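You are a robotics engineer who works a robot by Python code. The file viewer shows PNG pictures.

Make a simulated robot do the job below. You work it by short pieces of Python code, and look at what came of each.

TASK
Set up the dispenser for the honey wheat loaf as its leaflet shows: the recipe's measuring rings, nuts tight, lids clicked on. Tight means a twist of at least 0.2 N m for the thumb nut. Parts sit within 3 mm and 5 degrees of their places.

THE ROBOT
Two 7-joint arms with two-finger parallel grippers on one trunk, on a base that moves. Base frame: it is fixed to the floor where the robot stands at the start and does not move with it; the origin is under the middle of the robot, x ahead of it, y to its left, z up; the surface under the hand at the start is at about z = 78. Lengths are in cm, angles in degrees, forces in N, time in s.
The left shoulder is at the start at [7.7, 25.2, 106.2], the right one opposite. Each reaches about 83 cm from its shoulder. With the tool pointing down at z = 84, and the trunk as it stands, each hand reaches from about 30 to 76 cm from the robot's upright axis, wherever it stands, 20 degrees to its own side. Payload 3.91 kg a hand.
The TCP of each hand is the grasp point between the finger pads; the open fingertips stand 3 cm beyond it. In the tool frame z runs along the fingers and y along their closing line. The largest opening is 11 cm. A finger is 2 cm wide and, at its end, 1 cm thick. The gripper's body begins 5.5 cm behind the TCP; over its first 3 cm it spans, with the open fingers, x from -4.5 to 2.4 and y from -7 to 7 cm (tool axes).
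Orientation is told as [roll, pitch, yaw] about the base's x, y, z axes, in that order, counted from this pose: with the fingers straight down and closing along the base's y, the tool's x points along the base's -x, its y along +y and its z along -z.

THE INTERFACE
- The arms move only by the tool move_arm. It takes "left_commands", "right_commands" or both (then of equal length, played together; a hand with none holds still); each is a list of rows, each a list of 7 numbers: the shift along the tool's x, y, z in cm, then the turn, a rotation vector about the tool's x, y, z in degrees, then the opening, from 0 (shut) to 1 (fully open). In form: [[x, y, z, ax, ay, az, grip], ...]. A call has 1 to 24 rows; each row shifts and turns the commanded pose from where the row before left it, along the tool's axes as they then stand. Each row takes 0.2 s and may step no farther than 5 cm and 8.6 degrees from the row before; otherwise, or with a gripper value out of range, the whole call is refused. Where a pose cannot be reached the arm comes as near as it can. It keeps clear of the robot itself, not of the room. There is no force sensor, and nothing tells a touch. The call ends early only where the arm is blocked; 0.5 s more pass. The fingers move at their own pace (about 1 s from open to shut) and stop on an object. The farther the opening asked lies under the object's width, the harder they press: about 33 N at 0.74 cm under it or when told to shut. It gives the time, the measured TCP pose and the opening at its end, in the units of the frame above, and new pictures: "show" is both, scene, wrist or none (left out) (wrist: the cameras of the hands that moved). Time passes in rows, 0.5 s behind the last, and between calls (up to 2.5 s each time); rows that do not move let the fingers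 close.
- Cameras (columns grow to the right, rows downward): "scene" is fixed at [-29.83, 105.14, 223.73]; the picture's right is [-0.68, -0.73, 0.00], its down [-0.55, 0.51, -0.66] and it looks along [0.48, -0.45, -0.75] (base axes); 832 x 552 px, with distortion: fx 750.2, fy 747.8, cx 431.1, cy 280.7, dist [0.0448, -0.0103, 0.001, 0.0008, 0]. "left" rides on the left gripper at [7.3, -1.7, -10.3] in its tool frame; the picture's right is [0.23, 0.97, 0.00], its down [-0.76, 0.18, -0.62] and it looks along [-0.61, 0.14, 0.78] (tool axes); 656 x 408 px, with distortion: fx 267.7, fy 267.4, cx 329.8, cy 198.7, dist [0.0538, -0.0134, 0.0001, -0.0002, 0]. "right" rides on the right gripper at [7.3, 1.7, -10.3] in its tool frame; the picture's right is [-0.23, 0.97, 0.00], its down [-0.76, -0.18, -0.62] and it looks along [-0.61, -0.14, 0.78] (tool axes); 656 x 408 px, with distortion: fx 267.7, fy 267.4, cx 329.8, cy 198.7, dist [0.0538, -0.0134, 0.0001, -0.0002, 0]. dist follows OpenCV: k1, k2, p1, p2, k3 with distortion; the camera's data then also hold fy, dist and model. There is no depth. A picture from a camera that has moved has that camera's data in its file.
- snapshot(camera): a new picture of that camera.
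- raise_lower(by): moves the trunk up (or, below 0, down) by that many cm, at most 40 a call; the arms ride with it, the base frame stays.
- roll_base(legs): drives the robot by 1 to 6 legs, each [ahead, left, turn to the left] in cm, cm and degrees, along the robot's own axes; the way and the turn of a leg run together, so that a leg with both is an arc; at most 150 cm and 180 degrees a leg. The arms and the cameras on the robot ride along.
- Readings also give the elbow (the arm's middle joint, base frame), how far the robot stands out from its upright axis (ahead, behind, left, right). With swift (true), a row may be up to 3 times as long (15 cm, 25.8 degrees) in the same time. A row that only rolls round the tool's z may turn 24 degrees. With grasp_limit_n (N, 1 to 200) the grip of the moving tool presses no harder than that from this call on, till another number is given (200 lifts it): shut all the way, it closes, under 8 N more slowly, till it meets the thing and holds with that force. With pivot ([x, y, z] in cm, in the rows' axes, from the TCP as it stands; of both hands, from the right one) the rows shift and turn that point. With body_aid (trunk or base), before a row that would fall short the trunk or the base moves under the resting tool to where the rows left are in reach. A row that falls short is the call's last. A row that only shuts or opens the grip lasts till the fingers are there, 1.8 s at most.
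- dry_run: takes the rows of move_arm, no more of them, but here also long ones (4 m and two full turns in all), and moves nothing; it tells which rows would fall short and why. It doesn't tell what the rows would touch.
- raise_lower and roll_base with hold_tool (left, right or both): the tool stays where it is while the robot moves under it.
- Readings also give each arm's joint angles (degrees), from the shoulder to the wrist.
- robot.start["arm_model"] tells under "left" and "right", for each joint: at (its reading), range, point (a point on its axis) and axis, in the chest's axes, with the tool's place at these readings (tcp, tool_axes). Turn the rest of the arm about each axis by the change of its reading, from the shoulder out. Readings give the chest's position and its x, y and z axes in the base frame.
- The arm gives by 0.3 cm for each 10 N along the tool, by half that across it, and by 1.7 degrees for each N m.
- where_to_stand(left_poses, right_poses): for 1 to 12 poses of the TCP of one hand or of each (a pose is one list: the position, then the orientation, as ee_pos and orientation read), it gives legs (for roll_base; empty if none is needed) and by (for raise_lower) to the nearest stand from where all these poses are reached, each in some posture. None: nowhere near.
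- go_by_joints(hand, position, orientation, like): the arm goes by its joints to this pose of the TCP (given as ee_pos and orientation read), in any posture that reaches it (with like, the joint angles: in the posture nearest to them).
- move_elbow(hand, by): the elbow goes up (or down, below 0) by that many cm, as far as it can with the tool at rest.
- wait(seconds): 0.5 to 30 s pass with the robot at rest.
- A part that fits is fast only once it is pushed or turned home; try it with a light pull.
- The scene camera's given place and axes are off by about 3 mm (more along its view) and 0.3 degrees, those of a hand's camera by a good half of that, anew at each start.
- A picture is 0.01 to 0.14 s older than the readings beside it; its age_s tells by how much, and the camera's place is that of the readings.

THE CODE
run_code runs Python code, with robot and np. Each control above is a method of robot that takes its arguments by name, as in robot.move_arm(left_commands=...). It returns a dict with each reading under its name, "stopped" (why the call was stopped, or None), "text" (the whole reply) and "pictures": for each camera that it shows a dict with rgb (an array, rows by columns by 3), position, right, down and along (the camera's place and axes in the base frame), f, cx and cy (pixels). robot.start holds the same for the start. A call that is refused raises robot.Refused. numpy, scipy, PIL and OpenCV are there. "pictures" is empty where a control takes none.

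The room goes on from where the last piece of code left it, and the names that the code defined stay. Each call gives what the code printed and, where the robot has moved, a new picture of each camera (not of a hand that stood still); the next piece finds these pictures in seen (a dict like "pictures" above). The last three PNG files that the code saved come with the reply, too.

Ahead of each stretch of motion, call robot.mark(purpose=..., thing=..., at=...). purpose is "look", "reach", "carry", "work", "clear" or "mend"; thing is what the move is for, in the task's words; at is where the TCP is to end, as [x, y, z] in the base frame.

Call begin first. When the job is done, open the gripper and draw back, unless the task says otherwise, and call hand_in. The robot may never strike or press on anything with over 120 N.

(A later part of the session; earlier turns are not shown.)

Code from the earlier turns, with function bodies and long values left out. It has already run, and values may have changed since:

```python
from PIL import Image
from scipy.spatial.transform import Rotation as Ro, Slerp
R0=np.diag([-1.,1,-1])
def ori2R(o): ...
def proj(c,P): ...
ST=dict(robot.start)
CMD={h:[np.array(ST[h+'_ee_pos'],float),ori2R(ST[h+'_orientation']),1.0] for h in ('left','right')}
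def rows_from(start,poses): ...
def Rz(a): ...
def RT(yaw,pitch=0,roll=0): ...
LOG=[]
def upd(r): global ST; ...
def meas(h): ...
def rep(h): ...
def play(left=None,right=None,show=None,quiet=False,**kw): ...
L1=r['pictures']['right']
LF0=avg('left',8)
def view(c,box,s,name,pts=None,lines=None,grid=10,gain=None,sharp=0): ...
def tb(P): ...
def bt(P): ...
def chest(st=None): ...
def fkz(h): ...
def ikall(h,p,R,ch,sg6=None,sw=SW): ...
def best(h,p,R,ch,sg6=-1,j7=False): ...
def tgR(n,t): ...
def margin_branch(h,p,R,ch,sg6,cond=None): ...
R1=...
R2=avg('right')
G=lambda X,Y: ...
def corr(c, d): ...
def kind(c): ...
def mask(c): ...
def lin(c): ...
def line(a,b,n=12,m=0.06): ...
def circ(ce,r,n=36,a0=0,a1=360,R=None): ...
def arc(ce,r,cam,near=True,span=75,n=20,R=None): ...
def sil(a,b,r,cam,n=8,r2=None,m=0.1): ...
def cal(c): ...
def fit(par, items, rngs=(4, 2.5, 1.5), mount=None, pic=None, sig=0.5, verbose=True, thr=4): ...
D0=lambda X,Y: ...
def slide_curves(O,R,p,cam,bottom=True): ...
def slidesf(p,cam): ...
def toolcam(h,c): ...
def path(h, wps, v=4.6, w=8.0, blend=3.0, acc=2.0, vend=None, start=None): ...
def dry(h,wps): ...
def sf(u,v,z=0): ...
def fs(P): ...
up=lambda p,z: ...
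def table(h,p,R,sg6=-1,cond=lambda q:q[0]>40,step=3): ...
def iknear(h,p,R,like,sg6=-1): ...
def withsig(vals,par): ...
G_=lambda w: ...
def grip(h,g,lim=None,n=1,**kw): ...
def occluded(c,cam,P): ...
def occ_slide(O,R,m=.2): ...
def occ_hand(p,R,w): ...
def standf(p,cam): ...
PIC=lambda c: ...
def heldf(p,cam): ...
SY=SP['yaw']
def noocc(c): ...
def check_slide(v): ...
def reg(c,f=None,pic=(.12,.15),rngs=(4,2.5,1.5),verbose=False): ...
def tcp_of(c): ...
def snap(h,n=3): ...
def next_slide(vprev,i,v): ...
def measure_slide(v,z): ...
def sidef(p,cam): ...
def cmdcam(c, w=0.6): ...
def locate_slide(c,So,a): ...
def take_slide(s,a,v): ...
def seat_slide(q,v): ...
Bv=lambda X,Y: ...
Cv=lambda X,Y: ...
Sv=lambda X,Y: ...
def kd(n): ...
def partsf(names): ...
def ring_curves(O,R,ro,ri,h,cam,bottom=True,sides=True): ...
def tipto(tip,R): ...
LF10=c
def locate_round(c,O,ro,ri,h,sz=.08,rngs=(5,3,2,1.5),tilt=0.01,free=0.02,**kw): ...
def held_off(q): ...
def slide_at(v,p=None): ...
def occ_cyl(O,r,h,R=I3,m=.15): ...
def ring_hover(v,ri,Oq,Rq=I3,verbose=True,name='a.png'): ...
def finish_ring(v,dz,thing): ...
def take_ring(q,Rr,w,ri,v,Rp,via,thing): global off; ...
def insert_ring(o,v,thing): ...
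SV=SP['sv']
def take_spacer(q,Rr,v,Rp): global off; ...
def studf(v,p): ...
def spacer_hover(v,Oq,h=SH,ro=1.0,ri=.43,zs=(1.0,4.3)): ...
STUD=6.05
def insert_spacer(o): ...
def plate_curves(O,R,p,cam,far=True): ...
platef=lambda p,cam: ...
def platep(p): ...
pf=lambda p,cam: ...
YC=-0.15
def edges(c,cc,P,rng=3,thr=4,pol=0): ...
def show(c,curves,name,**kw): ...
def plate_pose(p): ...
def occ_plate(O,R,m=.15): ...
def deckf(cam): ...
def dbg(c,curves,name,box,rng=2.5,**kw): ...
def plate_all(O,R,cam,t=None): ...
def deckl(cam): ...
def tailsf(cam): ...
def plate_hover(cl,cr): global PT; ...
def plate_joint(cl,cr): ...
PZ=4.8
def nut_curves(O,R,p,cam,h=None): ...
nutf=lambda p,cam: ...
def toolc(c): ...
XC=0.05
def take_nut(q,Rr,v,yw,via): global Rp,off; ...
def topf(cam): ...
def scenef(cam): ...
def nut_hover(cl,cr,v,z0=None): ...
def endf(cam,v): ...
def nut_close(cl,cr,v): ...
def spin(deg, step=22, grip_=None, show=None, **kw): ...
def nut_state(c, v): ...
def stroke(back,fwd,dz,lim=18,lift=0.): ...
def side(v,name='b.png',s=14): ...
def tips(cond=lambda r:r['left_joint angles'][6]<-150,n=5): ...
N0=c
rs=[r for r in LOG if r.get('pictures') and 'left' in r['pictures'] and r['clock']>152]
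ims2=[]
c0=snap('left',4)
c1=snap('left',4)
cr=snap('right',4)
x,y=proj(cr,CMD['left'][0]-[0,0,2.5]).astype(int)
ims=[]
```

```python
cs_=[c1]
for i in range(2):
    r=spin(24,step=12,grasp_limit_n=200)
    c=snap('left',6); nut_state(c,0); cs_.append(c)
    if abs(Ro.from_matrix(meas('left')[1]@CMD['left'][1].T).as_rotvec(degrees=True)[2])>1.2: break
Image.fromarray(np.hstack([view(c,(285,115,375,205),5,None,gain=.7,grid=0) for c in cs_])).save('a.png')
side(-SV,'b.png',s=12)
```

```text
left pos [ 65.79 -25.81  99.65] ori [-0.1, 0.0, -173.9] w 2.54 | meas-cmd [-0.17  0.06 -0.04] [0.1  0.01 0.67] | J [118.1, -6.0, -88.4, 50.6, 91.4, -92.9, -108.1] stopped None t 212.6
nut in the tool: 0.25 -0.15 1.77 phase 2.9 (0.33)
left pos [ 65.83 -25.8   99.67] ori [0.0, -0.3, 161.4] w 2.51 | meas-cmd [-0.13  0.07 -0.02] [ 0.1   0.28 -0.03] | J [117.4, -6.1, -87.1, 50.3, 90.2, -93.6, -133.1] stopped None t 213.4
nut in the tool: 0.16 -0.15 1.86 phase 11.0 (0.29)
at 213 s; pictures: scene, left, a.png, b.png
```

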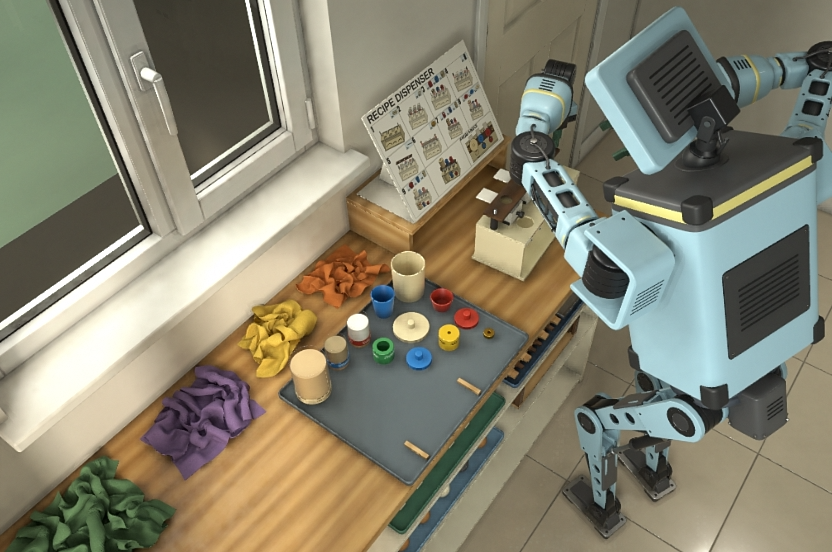

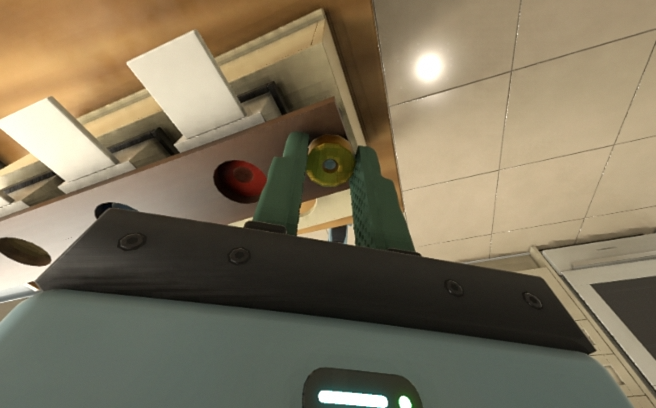

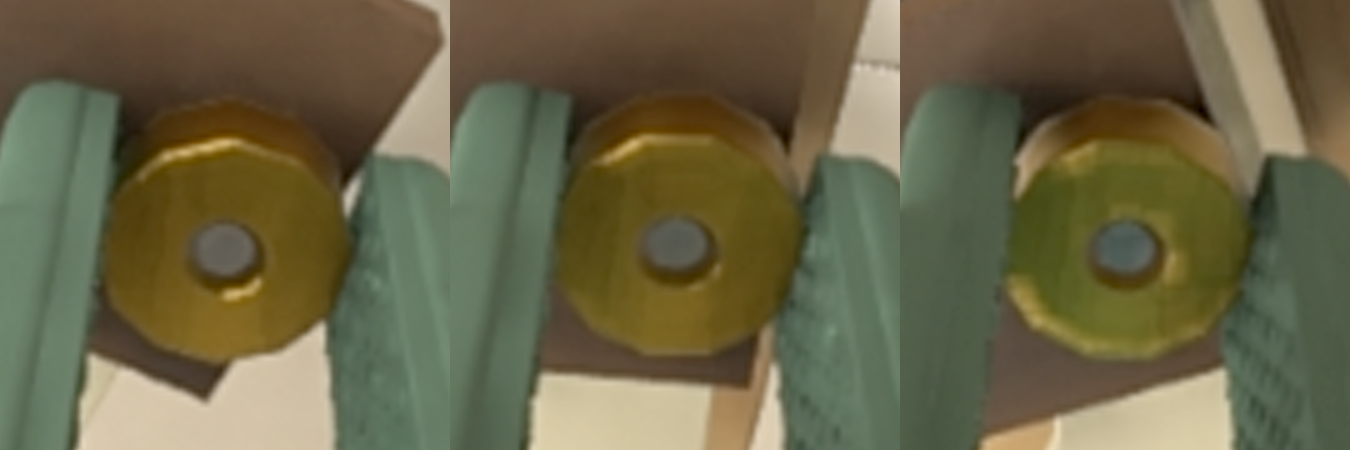

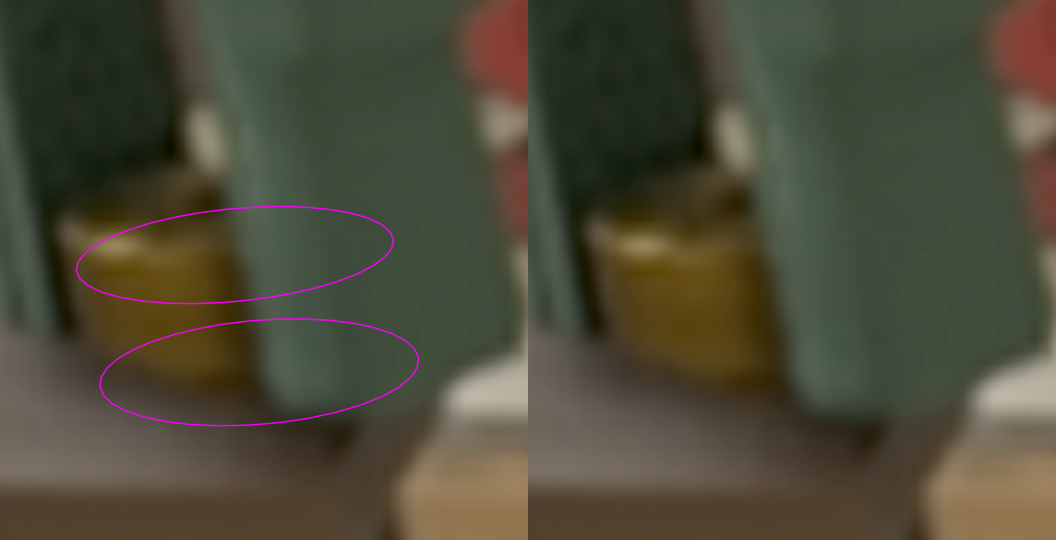

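```python
ims=[]
for r in rs[:5]:
    p=dict(r['pictures']['left']); p['cam']='left'; p['cmd']=[np.array(r['left_ee_pos']),ori2R(r['left_orientation']),0]; p['st']=r
    print(r['clock'],end=' '); H=nut_state(p,0)
    p['occ']=occ_hand(p['cmd'][0],p['cmd'][1],2.6)+occ_cyl(p['cmd'][0]-[0,0,1.8],1.45,1.4,m=.1)
    fit({},[(p,lambda q,cam:endf(cam,-SV))],rngs=(4,2.5,1.5,1.2),pic=(.2,.15),thr=2.5,verbose=False)
    z0=fs(p['cmd'][0])[2]-2.0
    B_=fit(dict(u=(0,.3),v=(-SV,.3),z=(z0,.4),ro=(1.32,.005)),[(noocc(p),lambda q,cam:[circ(sf(q['u'],q['v'],q['z']),q['ro'],48)])],rngs=(4,2.5,1.5),verbose=False)
    q=proj(cal(p),sf(B_['u'],B_['v'],B_['z']))
    print('    ',{k:round(v,2) for k,v in B_.items()},np.round(fs(cal(p)['position']),2),q)
    ims.append(view(p,(285,115,375,205),3,None,gain=.7,grid=0))
Image.fromarray(np.hstack(ims)).save('a.png')
# nuts on the tray, top face only
for nm,P0,L in (('nut1',(39.21,36.94),['LF0','LF2','LF3','LF4','LF19','R1','R2']),('nut2',(41.5,20.34),['LF0','LF2','LF10','LF11'])):
    print(nm,[ (k,np.round(globals()[k].get('d',np.zeros(6)),2).tolist()) for k in L])
    fit(dict(x=(P0[0],.3),y=(P0[1],.3),z=(79.7,.5),ro=(1.31,.05)),[(noocc(globals()[k]),lambda q,cam:[circ((q['x'],q['y'],q['z']),q['ro'],36),circ((q['x'],q['y'],q['z']),.42,16)]) for k in L],rngs=(3,2,1.5))
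Image.fromarray(view(L1,(315,78,345,108),20,None,grid=0,gain=.7)[::-1,::-1]).save('b.png')
Image.fromarray(np.hstack([view(c,(int(proj(c,np.array([39.2,36.94,79.3]))[0])-16,int(proj(c,np.array([39.2,36.94,79.3]))[1])-11,int(proj(c,np.array([39.2,36.94,79.3]))[0])+16,int(proj(c,np.array([39.2,36.94,79.3]))[1])+11),20,None,grid=0,gain=.7)[::-1,::-1] for c in (R1,R2)])).save('c.png')
```

```text
152.8 nut in the tool: 0.04 -0.13 2.10 phase 23.8 (0.28)
     {'u': -0.02, 'v': -14.53, 'z': 9.71, 'ro': 1.32} [ -1.22 -21.89  22.  ] [329.76 165.11]
153.5 nut in the tool: 0.02 -0.13 2.13 phase 23.1 (0.21)
     {'u': 0.17, 'v': -14.58, 'z': 7.35, 'ro': 1.32} [ -1.03 -22.06  19.83] [329.26 165.36]
154.5 nut in the tool: 0.04 -0.13 2.07 phase 19.2 (0.25)
     {'u': 0.16, 'v': -14.6, 'z': 6.42, 'ro': 1.32} [ -1.04 -22.07  18.87] [329.35 165.6 ]
155.4 nut in the tool: 0.03 -0.14 2.00 phase 24.2 (0.24)
     {'u': 0.16, 'v': -14.56, 'z': 6.3, 'ro': 1.32} [ -1.06 -22.06  18.66] [329.27 166.4 ]
159.2 nut in the tool: 0.08 -0.17 1.87 phase 12.5 (0.29)
     {'u': -0.04, 'v': -14.68, 'z': 6.37, 'ro': 1.32} [  4.67 -20.52  18.42] [329.05 166.73]
nut1 [('LF0', [0.02, 0.03, -0.03, -0.01, 0.04, -0.04]), ('LF2', [-0.07, -0.02, -0.0, -0.03, 0.02, -0.04]), ('LF3', [-0.01, -0.04, -0.02, 0.02, 0.0, -0.02]), ('LF4', [0.08, -0.03, 0.01, 0.01, 0.03, 0.02]), ('LF19', [-0.04, -0.02, 0.11, -0.0, -0.0, -0.0]), ('R1', [0.06, 0.09, -0.03, -0.09, 0.04, -0.0]), ('R2', [-0.04, 0.01, 0.12, 0.0, -0.03, -0.02])]
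x=39.18(0.01) y=36.94(0.01) z=79.72(0.02) ro=1.31(0.01)
  edges [(52, 0.22), (45, 0.23), (45, 0.42), (52, 0.41), (41, 1.22), (47, 0.4), (50, 0.62)]
nut2 [('LF0', [0.02, 0.03, -0.03, -0.01, 0.04, -0.04]), ('LF2', [-0.07, -0.02, -0.0, -0.03, 0.02, -0.04]), ('LF10', [-0.09, -0.06, -0.04, -0.0, -0.0, 0.0]), ('LF11', [-0.03, -0.05, -0.01, -0.0, -0.0, 0.0])]
x=41.49(0.01) y=20.38(0.01) z=79.78(0.05) ro=1.31(0.01)
  edges [(52, 0.59), (52, 0.21), (52, 0.81), (27, 1.14)]
at 213 s; pictures: a.png, b.png, c.png
```

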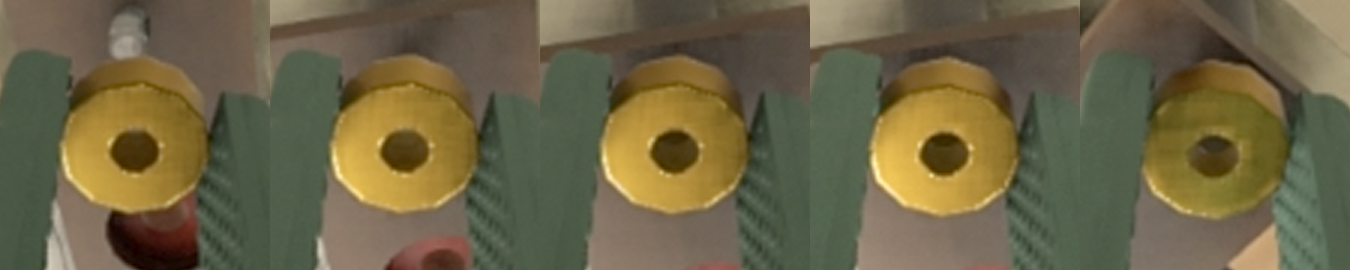

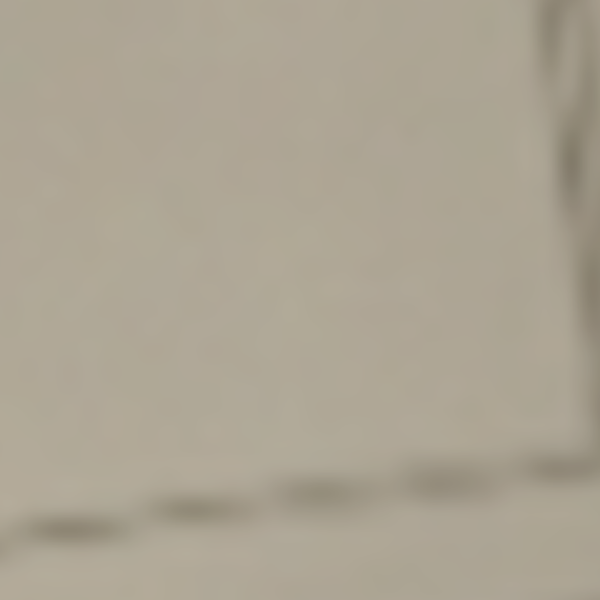

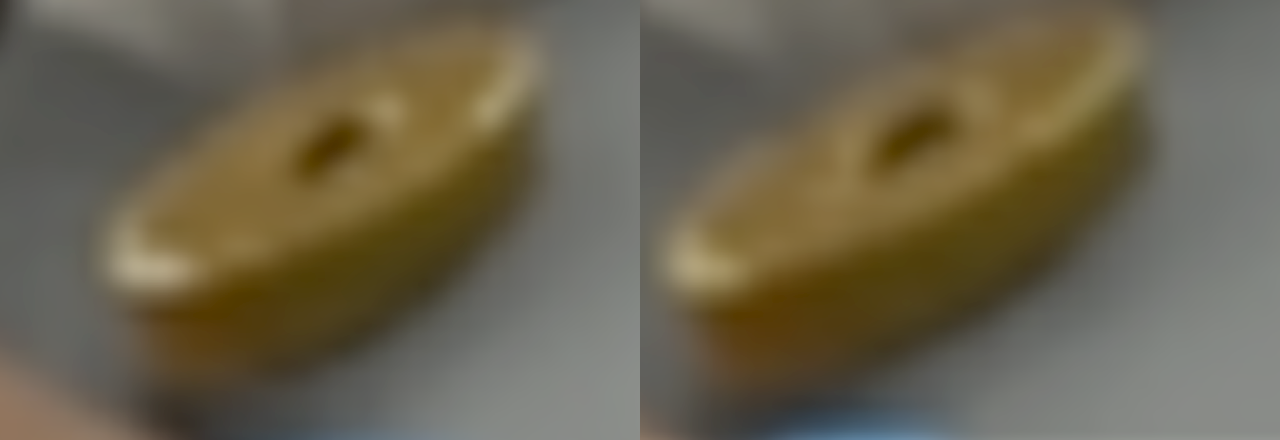

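```python
n2=np.array([41.49,20.36,79.72]); print(tb(n2),fs(n2))
p0=CMD['left'][0]
for yw in (-10,31):
    Rr=RT(yw); hv=n2+[0,0,5.4]
    wps=[(p0+[0,0,3.5],RT(161.4),1),(sf(0,-3,12),RT(-140),1),(sf(0,12,12),RT(-80),1),(sf(-4,27,5),RT(-35),1),(hv+[0,0,2],Rr,1),(hv,Rr,1),(hv-[0,0,3.3],Rr,1)]
    print(yw,dry('left',wps))
Image.fromarray(np.hstack([view(LF10,(200,100,420,260),3,None,gain=.8,grid=20,lines=[circ(n2-[0,0,1],3.1)]),view(LF0,(150,20,315,140),4,None,gain=.8,grid=20,lines=[circ(n2-[0,0,1],3.1)])])).save('a.png')
```

```text
[44.61 12.07 79.72] [-11.    36.27 -11.91]
-10 every row is in reach
31 every row is in reach
at 213 s; pictures: scene, a.png
```

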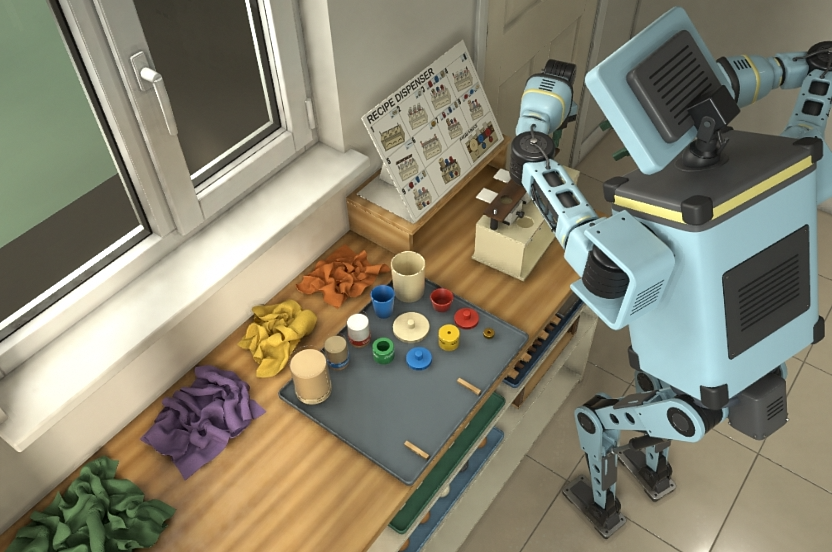

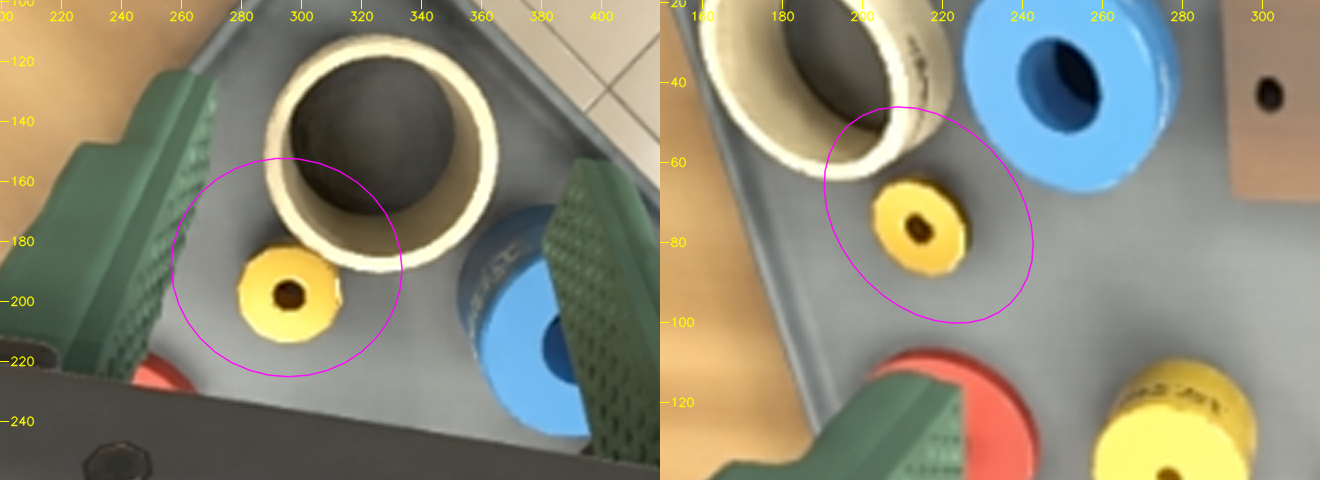

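```python
p0,R0_,_=CMD['left']; Rr=RT(-20); hv=n2+[0,0,5.3]
robot.mark(purpose='clear',thing='thumb nut',at=(p0+[0,0,3.5]).tolist())
w1=[(p0,R0_,G_(4.0))]+path('left',[(p0+[0,0,3.0],RT(166),G_(4.0),2.5),(sf(0,-5,12.5),RT(-150)),(sf(0,12,12.5),RT(-95)),(sf(-4,27,6),RT(-50)),(hv+[0,0,3.5],Rr),(hv,Rr,G_(4.0),2.0)],w=8.3,blend=2.0,start=[p0,R0_,G_(4.0)])
print(len(w1)); play(left=w1[:4])
robot.mark(purpose='reach',thing='second thumb nut',at=(n2+[0,0,2.1]).tolist())
play(left=w1[4:],show='wrist')
LF20=snap('left',4); cmdcam(LF20,.6)
q,H,f=locate_round(LF20,n2,1.32,.42,1.2,free=.03,sides=False,bottom=False,sz=.05); print(q,held_off(q))
show(LF20,f(H,cal(LF20)['position']),'a.png',s=6,box=(270,90,390,200))
```

```text
26
left pos [ 65.16 -23.58 102.95] ori [0.1, 0.0, 176.8] w 4.04 | meas-cmd [-0.08 -0.06 -0.1 ] [-0.1   0.01 -0.25] | J [119.9, -0.8, -86.0, 58.5, 92.3, -95.8, -114.6] stopped None t 214.9
left pos [42.45 19.9  89.06] ori [-0.1, 0.2, -22.6] w 4.04 | meas-cmd [ 0.96 -0.46  4.04] [-0.02  0.22 -2.6 ] | J [104.6, 92.2, -97.4, 144.1, 75.7, -79.3, 39.8] stopped None t 219.3
x=41.58(0.03) y=20.53(0.04) z=79.72(0.05) ro=1.32(0.02) ri=0.43(0.02) pit=0.00(0.01) rol=-0.00(0.01)
  edges [(20, 0.4)]
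[41.58 20.53 79.72] [-0.03  0.19  5.3 ]
at 219 s; pictures: scene, left, a.png
```

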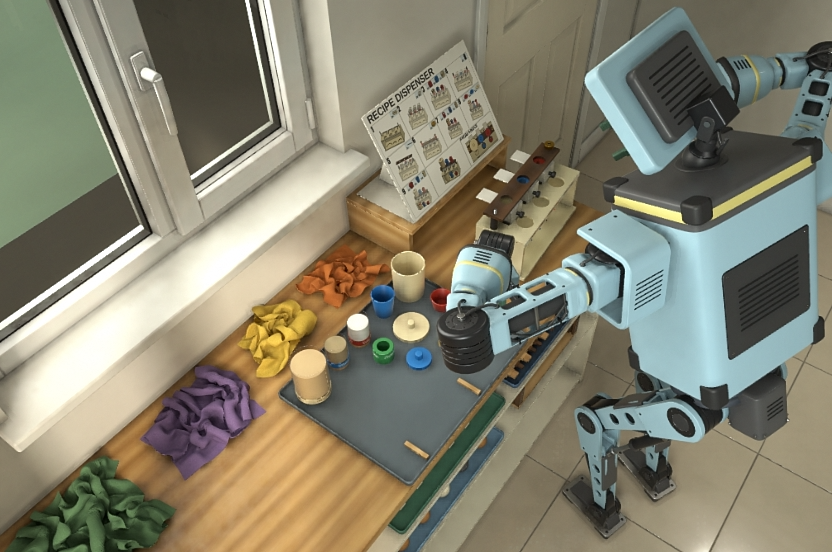

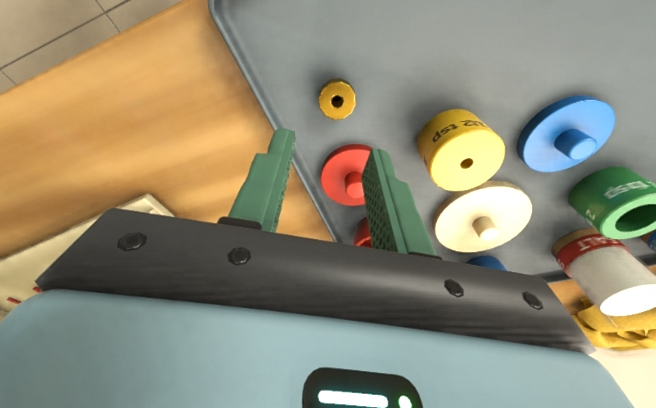

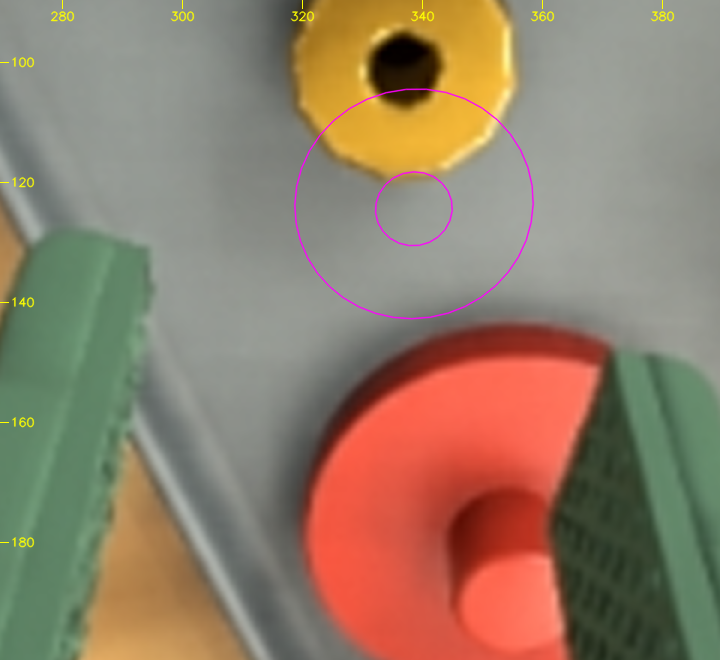

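```python
print(LOG[-1]['text'] if 'clock' in LOG[-1] else LOG[-1].keys()); 
for r in LOG[-3:]: print(r['text'][:600]); print('--')
print(robot.start['arm_model']['left']['joints'] if 'joints' in robot.start['arm_model']['left'] else robot.start['arm_model']['left'])
for x in w1[-7:]: print(x[0],Ro.from_matrix(x[1]@R0.T).as_euler('xyz',degrees=True))
```

```text
clock: 219.3
left_ee_pos: [42.45, 19.9, 89.06]
left_orientation: [-0.1, 0.2, -22.6]
left_width: 4.04
left_joint angles: [104.6, 92.2, -97.4, 144.1, 75.7, -79.3, 39.8]
left_elbow: [26.0, 45.0, 114.37]
left hand out of reach, approached as far as the arm can: row 20 (row 20: joint 4 at its end (1 is at the shoulder); short by 1.0 cm and 2.0 degrees)
right_ee_pos: [50.01, -32.11, 105.83]
right_orientation: [0.0, -54.9, 53.8]
right_width: 11.01
right_joint angles: [145.0, 64.6, -120.3, 134.4, -89.3, 24.4, -172.8]
right_elbow: [21.58, -67.94, 121.86]
left joints allow a turn about the tool's z of: [210.0, -130.0]
trunk travel left (down, up): [-41.7, 9.7]
robot x, y, heading: [9.27, -11.44, -9.2]
stands out: [50.6, 28.4, 65.3, 61.3]
chest position: [13.39, -12.15, 116.06]
chest axes: [[0.8929, -0.1423, -0.4272], [0.1575, 0.9875, 0.0001], [0.4218, -0.0674, 0.9042]]
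clock: 213.4
left_ee_pos: [65.83, -25.8, 99.67]
left_orientation: [0.0, -0.3, 161.4]
left_width: 2.51
left_joint angles: [117.4, -6.1, -87.1, 50.3, 90.2, -93.6, -133.1]
left_elbow: [50.44, 0.67, 116.75]
right_ee_pos: [49.97, -32.08, 105.85]
right_orientation: [-0.1, -54.9, 53.8]
right_width: 11.01
right_joint angles: [144.8, 64.6, -120.5, 134.3, -89.5, 24.3, -172.8]
right_elbow: [21.79, -68.55, 122.01]
left joints allow a turn about the tool's z of: [30.0, -300.0]
trunk travel left (down, up): [-41.7, 9.7]
robot x, y, heading: [9.26, -11.44, -9.2]
stands out: [68.3, 28.4, 31.3, 61.3]
chest pos
--
clock: 214.9
left_ee_pos: [65.16, -23.58, 102.95]
left_orientation: [0.1, 0.0, 176.8]
left_width: 4.04
left_joint angles: [119.9, -0.8, -86.0, 58.5, 92.3, -95.8, -114.6]
left_elbow: [51.11, 3.97, 119.02]
right_ee_pos: [49.97, -32.07, 105.86]
right_orientation: [-0.1, -54.9, 53.8]
right_width: 11.01
right_joint angles: [144.2, 64.4, -120.8, 134.2, -90.0, 23.9, -172.7]
right_elbow: [21.69, -68.36, 122.69]
left joints allow a turn about the tool's z of: [50.0, -290.0]
trunk travel left (down, up): [-41.7, 9.7]
robot x, y, heading: [9.26, -11.44, -9.2]
stands out: [66.9, 28.3, 30.8, 61.2]
chest po
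--
clock: 219.3
left_ee_pos: [42.45, 19.9, 89.06]
left_orientation: [-0.1, 0.2, -22.6]
left_width: 4.04
left_joint angles: [104.6, 92.2, -97.4, 144.1, 75.7, -79.3, 39.8]
left_elbow: [26.0, 45.0, 114.37]
left hand out of reach, approached as far as the arm can: row 20 (row 20: joint 4 at its end (1 is at the shoulder); short by 1.0 cm and 2.0 degrees)
right_ee_pos: [50.01, -32.11, 105.83]
right_orientation: [0.0, -54.9, 53.8]
right_width: 11.01
right_joint angles: [145.0, 64.6, -120.3, 134.4, -89.3, 24.4, -172.8]
right_elbow: [21.58, -67.94, 121.86]
left joints allow a turn about the tool's z of: 
--
{'at': [18.72, 115.92, 36.41, 124.89, 122.52, -91.61, 46.76], 'range': [[-66.0, 170.0], [-23.0, 147.0], [-147.0, 147.0], [2.0, 144.0], [-164.0, 164.0], [-115.0, 115.0], [-172.0, 172.0]], 'point': [[2.0, 18.2, 0.0], [2.0, 25.2, 0.0], [0.6, 34.18, 4.13], [-0.9, 54.35, 16.07], [5.33, 48.97, 22.23], [17.13, 33.78, 30.38], [20.06, 33.78, 25.73]], 'axis': [[0.0, -1.0, 0.0], [0.9471, 0.0, 0.321], [0.1403, -0.8994, -0.414], [0.7945, 0.3518, -0.495], [-0.5649, 0.7272, -0.3899], [-0.615, -0.6861, -0.3886], [-0.534, -0.0002, 0.8455]], 'slides': [False, False, False, False, False, False, False], 'tcp': [27.27, 33.79, 14.31], 'tool_axes': [[-0.8455, -0.0015, -0.534], [-0.0014, 1.0, -0.0006], [0.534, 0.0002, -0.8455]]}
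[50.75 13.03 97.64] [  0.     0.   -50.72]
[48.38 15.07 95.32] [  0.     0.   -42.41]
[45.82 17.03 92.8 ] [  0.    0.  -34.1]
[43.32 18.95 90.33] [  0.     0.   -25.96]
[41.8  20.12 88.37] [  0.     0.   -21.02]
[41.49 20.36 86.62] [  0.   0. -20.]
[41.49 20.36 85.02] [  0.   0. -20.]
at 219 s; pictures: none, as the robot has not moved
```

```python
CMD['left']=[np.array([42.45,19.9,89.06]),RT(-22.6),G_(4.0)]; LF20['cmd']=[np.array(x) for x in CMD['left']]; LF20['d']=np.zeros(6)
q,H,f=locate_round(LF20,n2,1.32,.42,1.2,free=.03,sides=False,bottom=False,sz=.05); print(q)
Rr=RT(-22.6); hv=n2+[0,0,4.6]
w=path('left',[(np.r_[42.45,19.95,87.3],Rr,G_(4.0),2.5),(hv+[0,0,.7],Rr),(hv,Rr,G_(4.0),1.5)],blend=1.0)
print(robot.dry_run(left_commands=rows_from(CMD['left'],w))['text'])
play(left=w,show='wrist'); print(ST['text'][:330])
LF21=snap('left',4)
q,H,f=locate_round(LF21,n2,1.32,.42,1.2,free=.03,sides=False,bottom=False,sz=.05); print(q,held_off(q))
show(LF21,f(H,cal(LF21)['position']),'a.png',s=6,box=(270,90,390,200))
```

```text
x=41.47(0.02) y=20.52(0.01) z=79.72(0.05) ro=1.31(0.01) ri=0.43(0.01) pit=0.00(0.01) rol=0.00(0.01)
  edges [(64, 0.2)]
[41.47 20.52 79.72]
every row is in reach
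left pos [41.45 20.32 84.27] ori [-0.2, 0.3, -22.8] w 4.04 | meas-cmd [-0.04 -0.04 -0.05] [-0.07  0.35 -0.2 ] | J [97.8, 91.3, -102.2, 142.1, 66.4, -72.1, 40.9] stopped None t 220.3
clock: 220.3
left_ee_pos: [41.45, 20.32, 84.27]
left_orientation: [-0.2, 0.3, -22.8]
left_width: 4.04
left_joint angles: [97.8, 91.3, -102.2, 142.1, 66.4, -72.1, 40.9]
left_elbow: [26.11, 45.06, 114.08]
right_ee_pos: [49.99, -32.09, 105.85]
right_orientation: [-0.1, -54.9, 53.8]
right_width: 11.01
right_joint angles: [145.0, 64.
x=41.48(0.03) y=20.39(0.01) z=79.72(0.05) ro=1.31(0.01) ri=0.43(0.01) pit=-0.00(0.01) rol=0.00(0.01)
  edges [(64, 0.24)]
[41.48 20.39 79.72] [0.02 0.03 4.6 ]
at 220 s; pictures: scene, left, a.png
```

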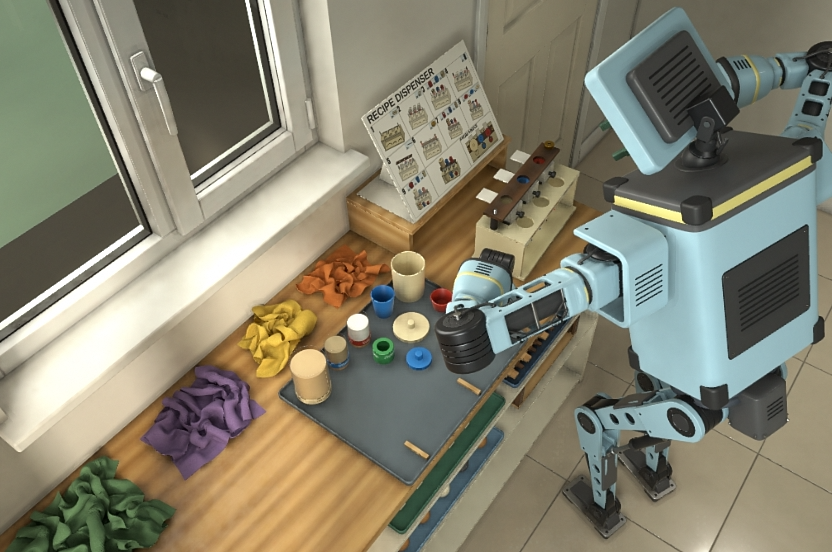

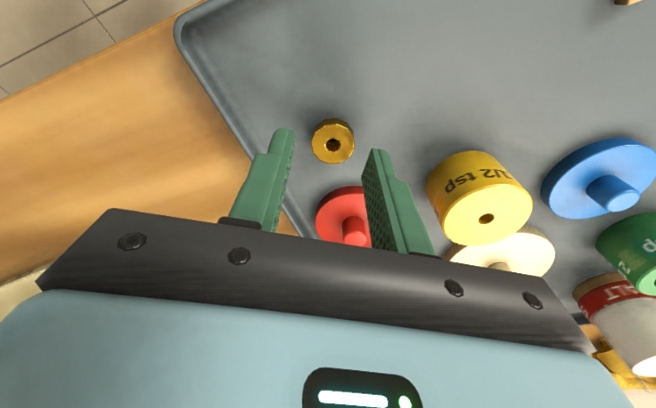

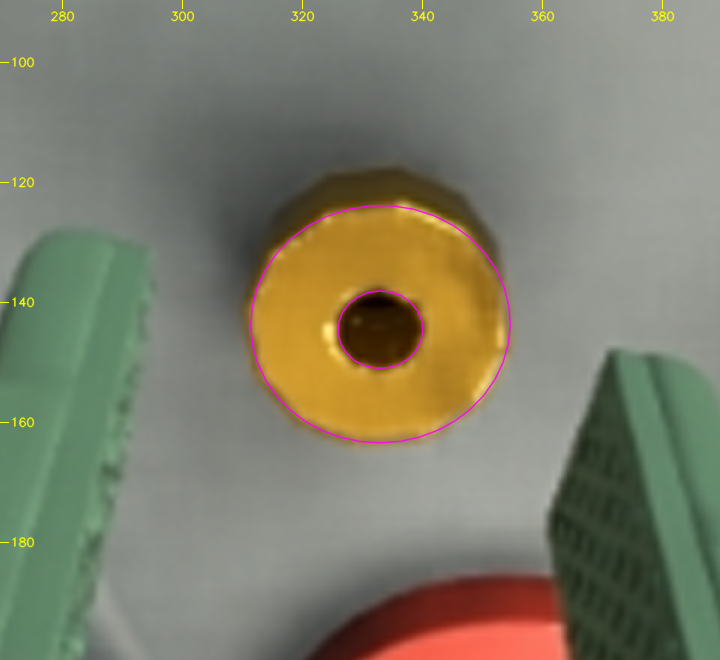

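```python
NH=1.2; cmdcam(LF21,.6)
q,H,f=locate_round(LF21,n2,1.31,.43,1.2,free=.02,sides=False,bottom=False,sz=.03)
pg=np.r_[q[:2],79.72]-Rr@np.array([XC,YC,2.02]); print(pg)
Rp=RT(SY+68); hv0=sf(.15,SV+.05,STUD+2.6+NH+2.02)
via=[(pg+[0,0,1.6],Rr,0,2.5),(np.array([45.5,17.2,86.8]),RT(-8),0),(np.array([51.5,11.5,98]),RT(38)),(hv0+[0,0,1.8]+bt([-.3,1,0]),RT(SY+62)),(hv0,Rp,0,2.0)]
wz=path('left',via,blend=1.5,start=[pg,Rr,0.]); print(len(wz))
print(robot.dry_run(left_commands=rows_from(CMD['left'],[(pg,Rr,0.3)]+wz))['text'])
robot.mark(purpose='reach',thing='second thumb nut',at=pg.tolist())
play(left=path('left',[(pg+[0,0,1.5],Rr,G_(3.8),1.3),(pg,Rr,G_(3.8),.9)],blend=.4,acc=.7))
if abs(meas('left')[0][2]-pg[2])<0.3:
    grip('left',0,lim=18)
    c=snap('left',4); cmdcam(c,1.0)
    q2,H,f=locate_round(c,np.r_[q[:2],79.72],1.31,.43,NH,free=.02,sides=False,bottom=False,sz=.03); off=held_off(q2); print('off',off)
    show(c,f(H,cal(c)['position']),'a.png',s=6,box=(270,110,390,210))
```

```text
x=41.45(0.02) y=20.41(0.01) z=79.72(0.03) ro=1.31(0.01) ri=0.43(0.01) pit=-0.00(0.01) rol=0.00(0.01)
  edges [(64, 0.25)]
[41.56 20.53 81.74]
16
every row is in reach
left pos [41.45 20.32 81.69] ori [-0.2, 0.3, -22.8] w 3.83 | meas-cmd [-0.11 -0.21 -0.05] [-0.07  0.35 -0.2 ] | J [94.6, 89.1, -104.1, 139.4, 62.3, -68.5, 42.1] stopped None t 221.3
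left pos [41.44 20.32 81.69] ori [-0.1, 0.3, -22.8] w 2.53 | meas-cmd [-0.12 -0.21 -0.05] [ 0.02  0.32 -0.2 ] | J [94.6, 89.1, -104.2, 139.4, 62.3, -68.5, 42.1] stopped None t 222.5
x=41.44(0.02) y=20.45(0.01) z=79.72(0.03) ro=1.31(0.01) ri=0.43(0.01) pit=0.00(0.01) rol=-0.00(0.01)
  edges [(54, 0.24)]
off [ 0.08 -0.12  2.02]
at 223 s; pictures: scene, left, a.png
```

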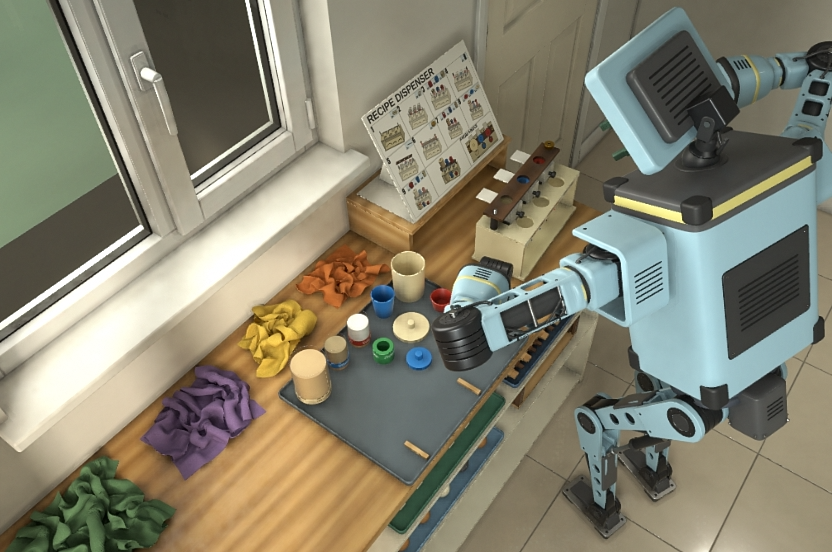

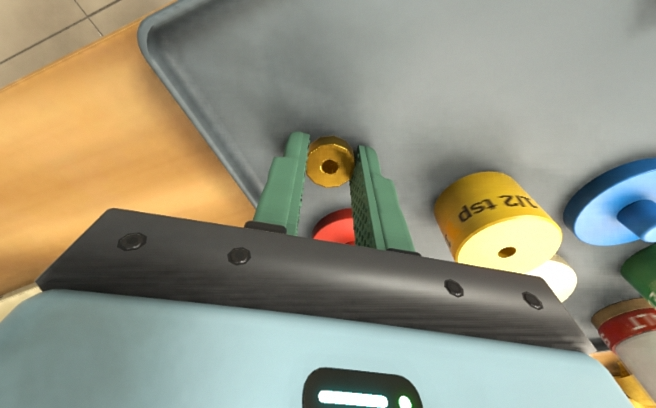

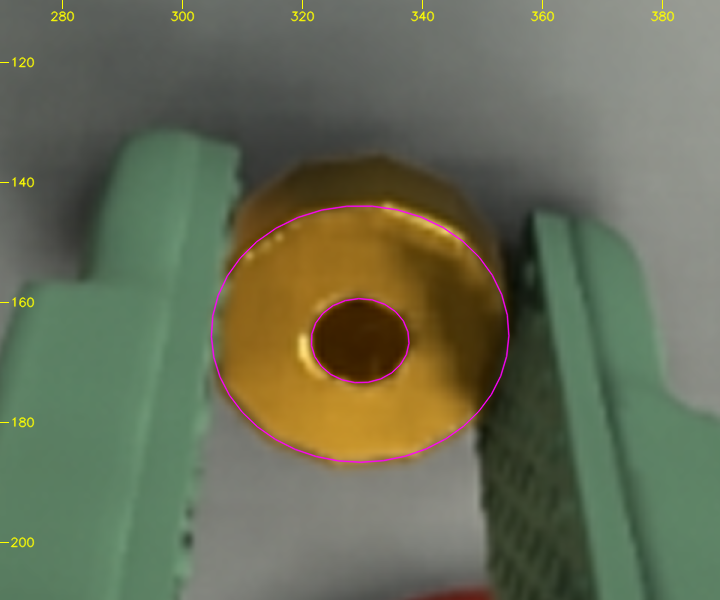

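```python
hv=sf(0.2,SV+.05,STUD+2.6+NH)-Rp@(off-[0,YC,0]); print(fs(hv))
via=[(pg+[0,0,1.6],Rr,0,2.5),(np.array([45.5,17.2,86.8]),RT(-8),0),(np.array([51.5,11.5,98]),RT(38)),(hv+[0,0,1.8]+bt([-.3,1,0]),RT(SY+62)),(hv,Rp,0,2.0)]
robot.mark(purpose='carry',thing='second thumb nut onto the left stud',at=(hv-[0,0,3]).tolist())
play(left=path('left',via,blend=1.5),show='wrist'); print('short' in ST['text'])
cl=snap('left',6); cr=snap('right',6); LF22=cl
e=nut_close(cl,cr,SV)
```

```text
[ 0.26 14.89 11.87]
left pos [ 58.13   2.54 103.47] ori [0.2, 0.1, 83.1] w 2.53 | meas-cmd [ 0.09 -0.2  -0.03] [-0.08  0.21 -0.33] | J [123.2, 48.0, -88.6, 111.9, 98.4, -95.1, 156.5] stopped None t 226.1
False

  edges [(98, 0.3)]
[ 0.15 -0.03  0.25 -0.09 -0.11 -0.03]

  edges [(372, 0.19)]
[-0.08 -0.04  0.08  0.14 -0.05  0.02]
u=0.08(0.01) v=14.78(0.05) z=9.78(0.08) ro=1.29(0.01)
  edges [(70, 0.29)]
nut bottom - stud top [ 0.08 -0.    2.53] tcp [ 0.26 14.89 11.87]
at 226 s; pictures: scene, left, a.png, b.png
```

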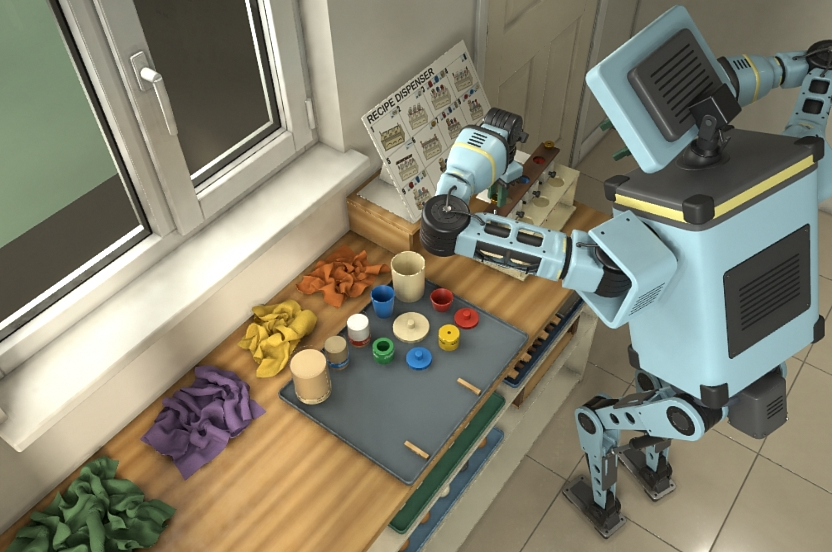

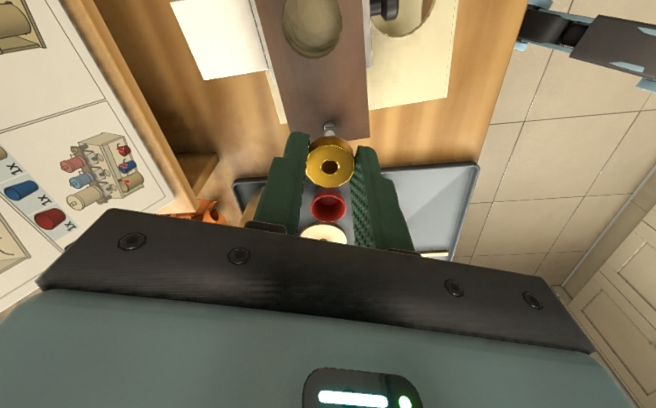

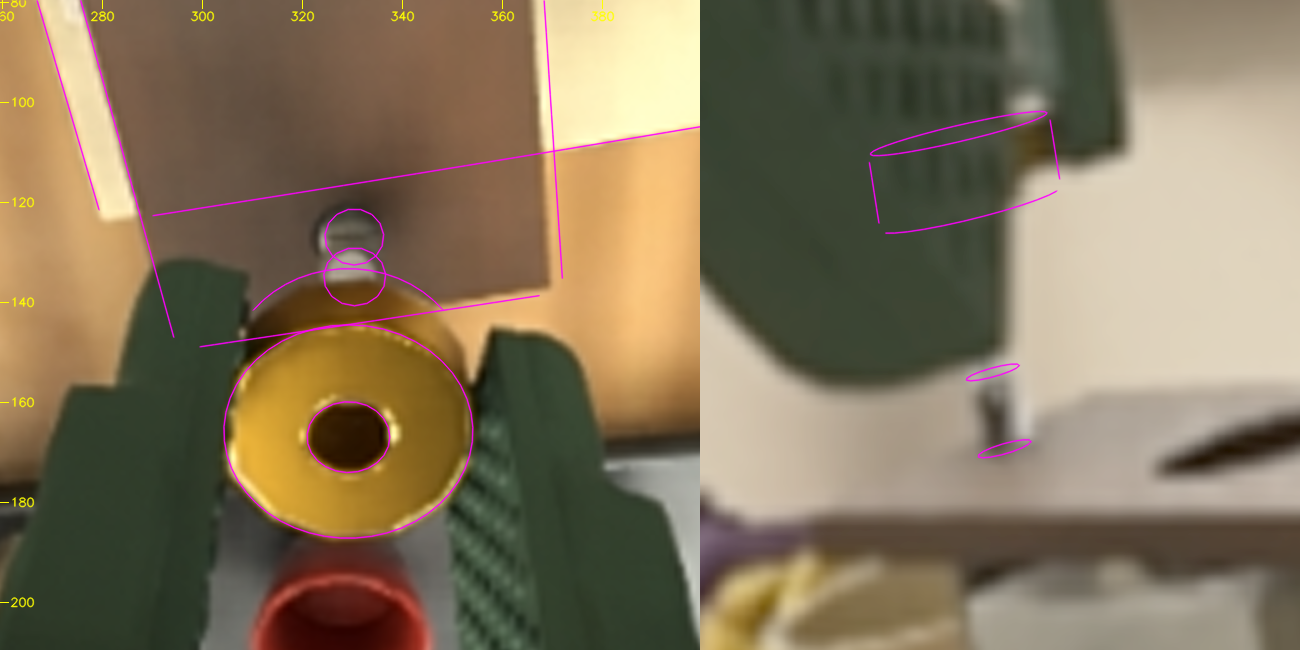

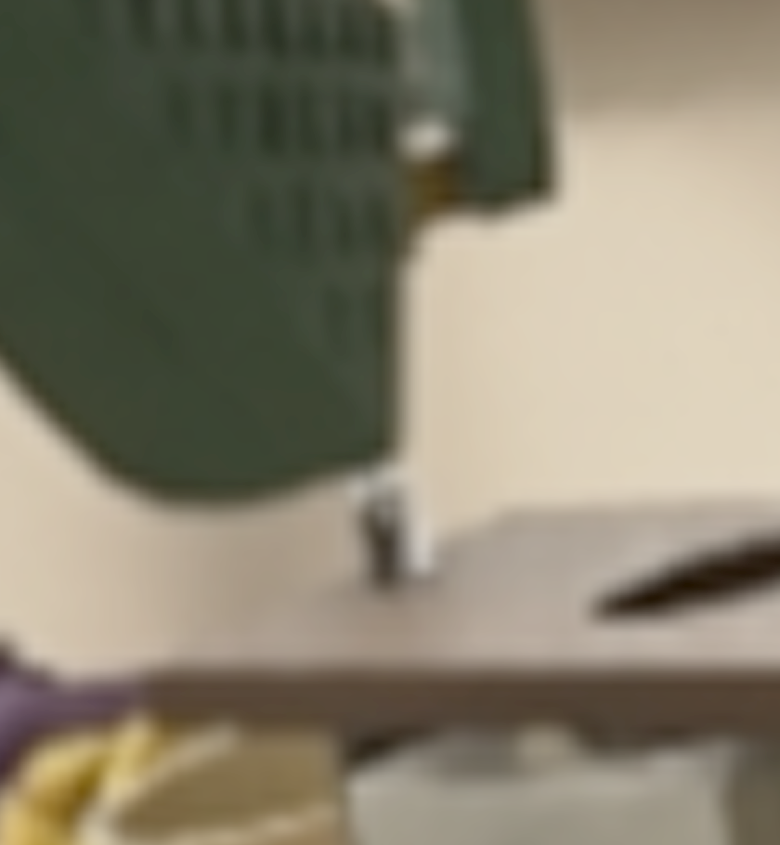

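```python
pc=fs(CMD['left'][0]); tg=sf(pc[0]-.02,pc[1],8.62)
play(left=path('left',[(up(tg,1.1) if False else tg+[0,0,1.1],Rp,0,1.3),(tg,Rp,0,.4)],blend=.3,acc=.6,vend=.3),show='wrist')
c=snap('left',4); nut_state(c,0); cr=snap('right',6); x,y=proj(cr,sf(0,SV,6)).astype(int)
Image.fromarray(np.hstack([view(c,(285,115,375,205),6,None,gain=.8,grid=0),view(cr,(x-18,y-18,x+18,y+18),15,None,gain=.7,grid=0)[::-1,::-1]])).save('a.png')
```

```text
left pos [ 57.99   2.6  100.19] ori [0.1, 0.1, 83.0] w 2.53 | meas-cmd [-0.03 -0.14 -0.06] [-0.09  0.11 -0.43] | J [119.7, 48.4, -89.9, 112.9, 94.7, -92.2, 156.6] stopped None t 227.4
nut in the tool: 0.08 -0.15 1.86 phase 25.3 (0.16)
at 227 s; pictures: scene, left, a.png
```

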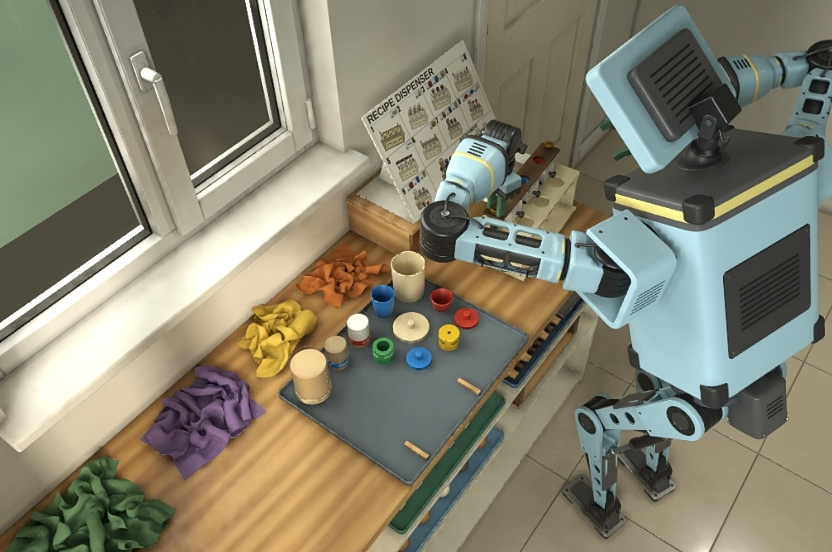

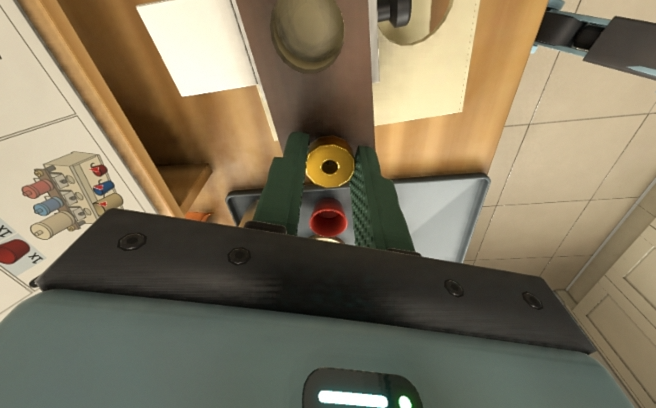

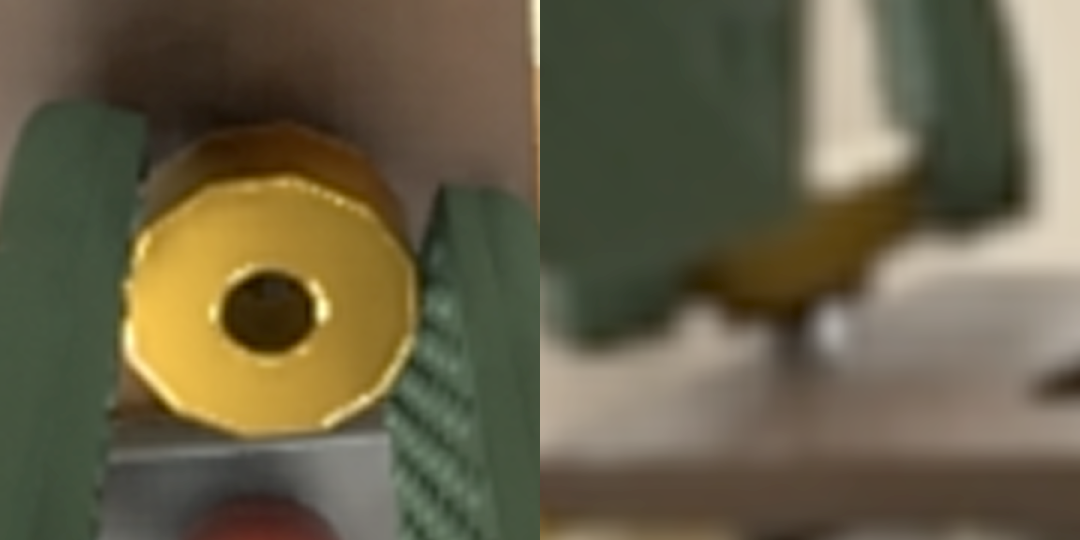

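```python
robot.mark(purpose='work',thing='screw down the second thumb nut',at=(CMD['left'][0]-[0,0,.5]).tolist())
p,R,g=CMD['left']; fwd=321; n=int(np.ceil((fwd-8)/23.9)); dz=.14
rows=[[0,0,dz,0,0,8,0]]+[[0,0,0,0,0,(fwd-8)/n,0] for i in range(n)]
r=robot.move_arm(left_commands=[[float(x) for x in k] for k in rows],show='wrist'); upd(r); CMD['left']=[p+R[:,2]*dz,R@Rz(fwd),0.]; rep('left')
if r['stopped'] or 'short' in r['text']: print(r['text'])
c=snap('left',4); nut_state(c,0); cr=snap('right',6); NS=[c]
Image.fromarray(np.hstack([view(c,(285,115,375,205),6,None,gain=.8,grid=0),view(cr,(x-18,y-18,x+18,y+18),15,None,gain=.7,grid=0)[::-1,::-1]])).save('a.png')
```

```text
left pos [ 57.97   2.64 100.13] ori [0.0, -0.1, 122.0] w 2.53 | meas-cmd [-0.05 -0.1   0.02] [ 0.08  0.05 -0.43] | J [115.9, 48.3, -84.5, 113.1, 92.9, -95.7, -164.0] stopped None t 230.9
nut in the tool: -0.04 -0.11 2.13 phase 25.6 (0.39)
at 231 s; pictures: scene, left, a.png
```

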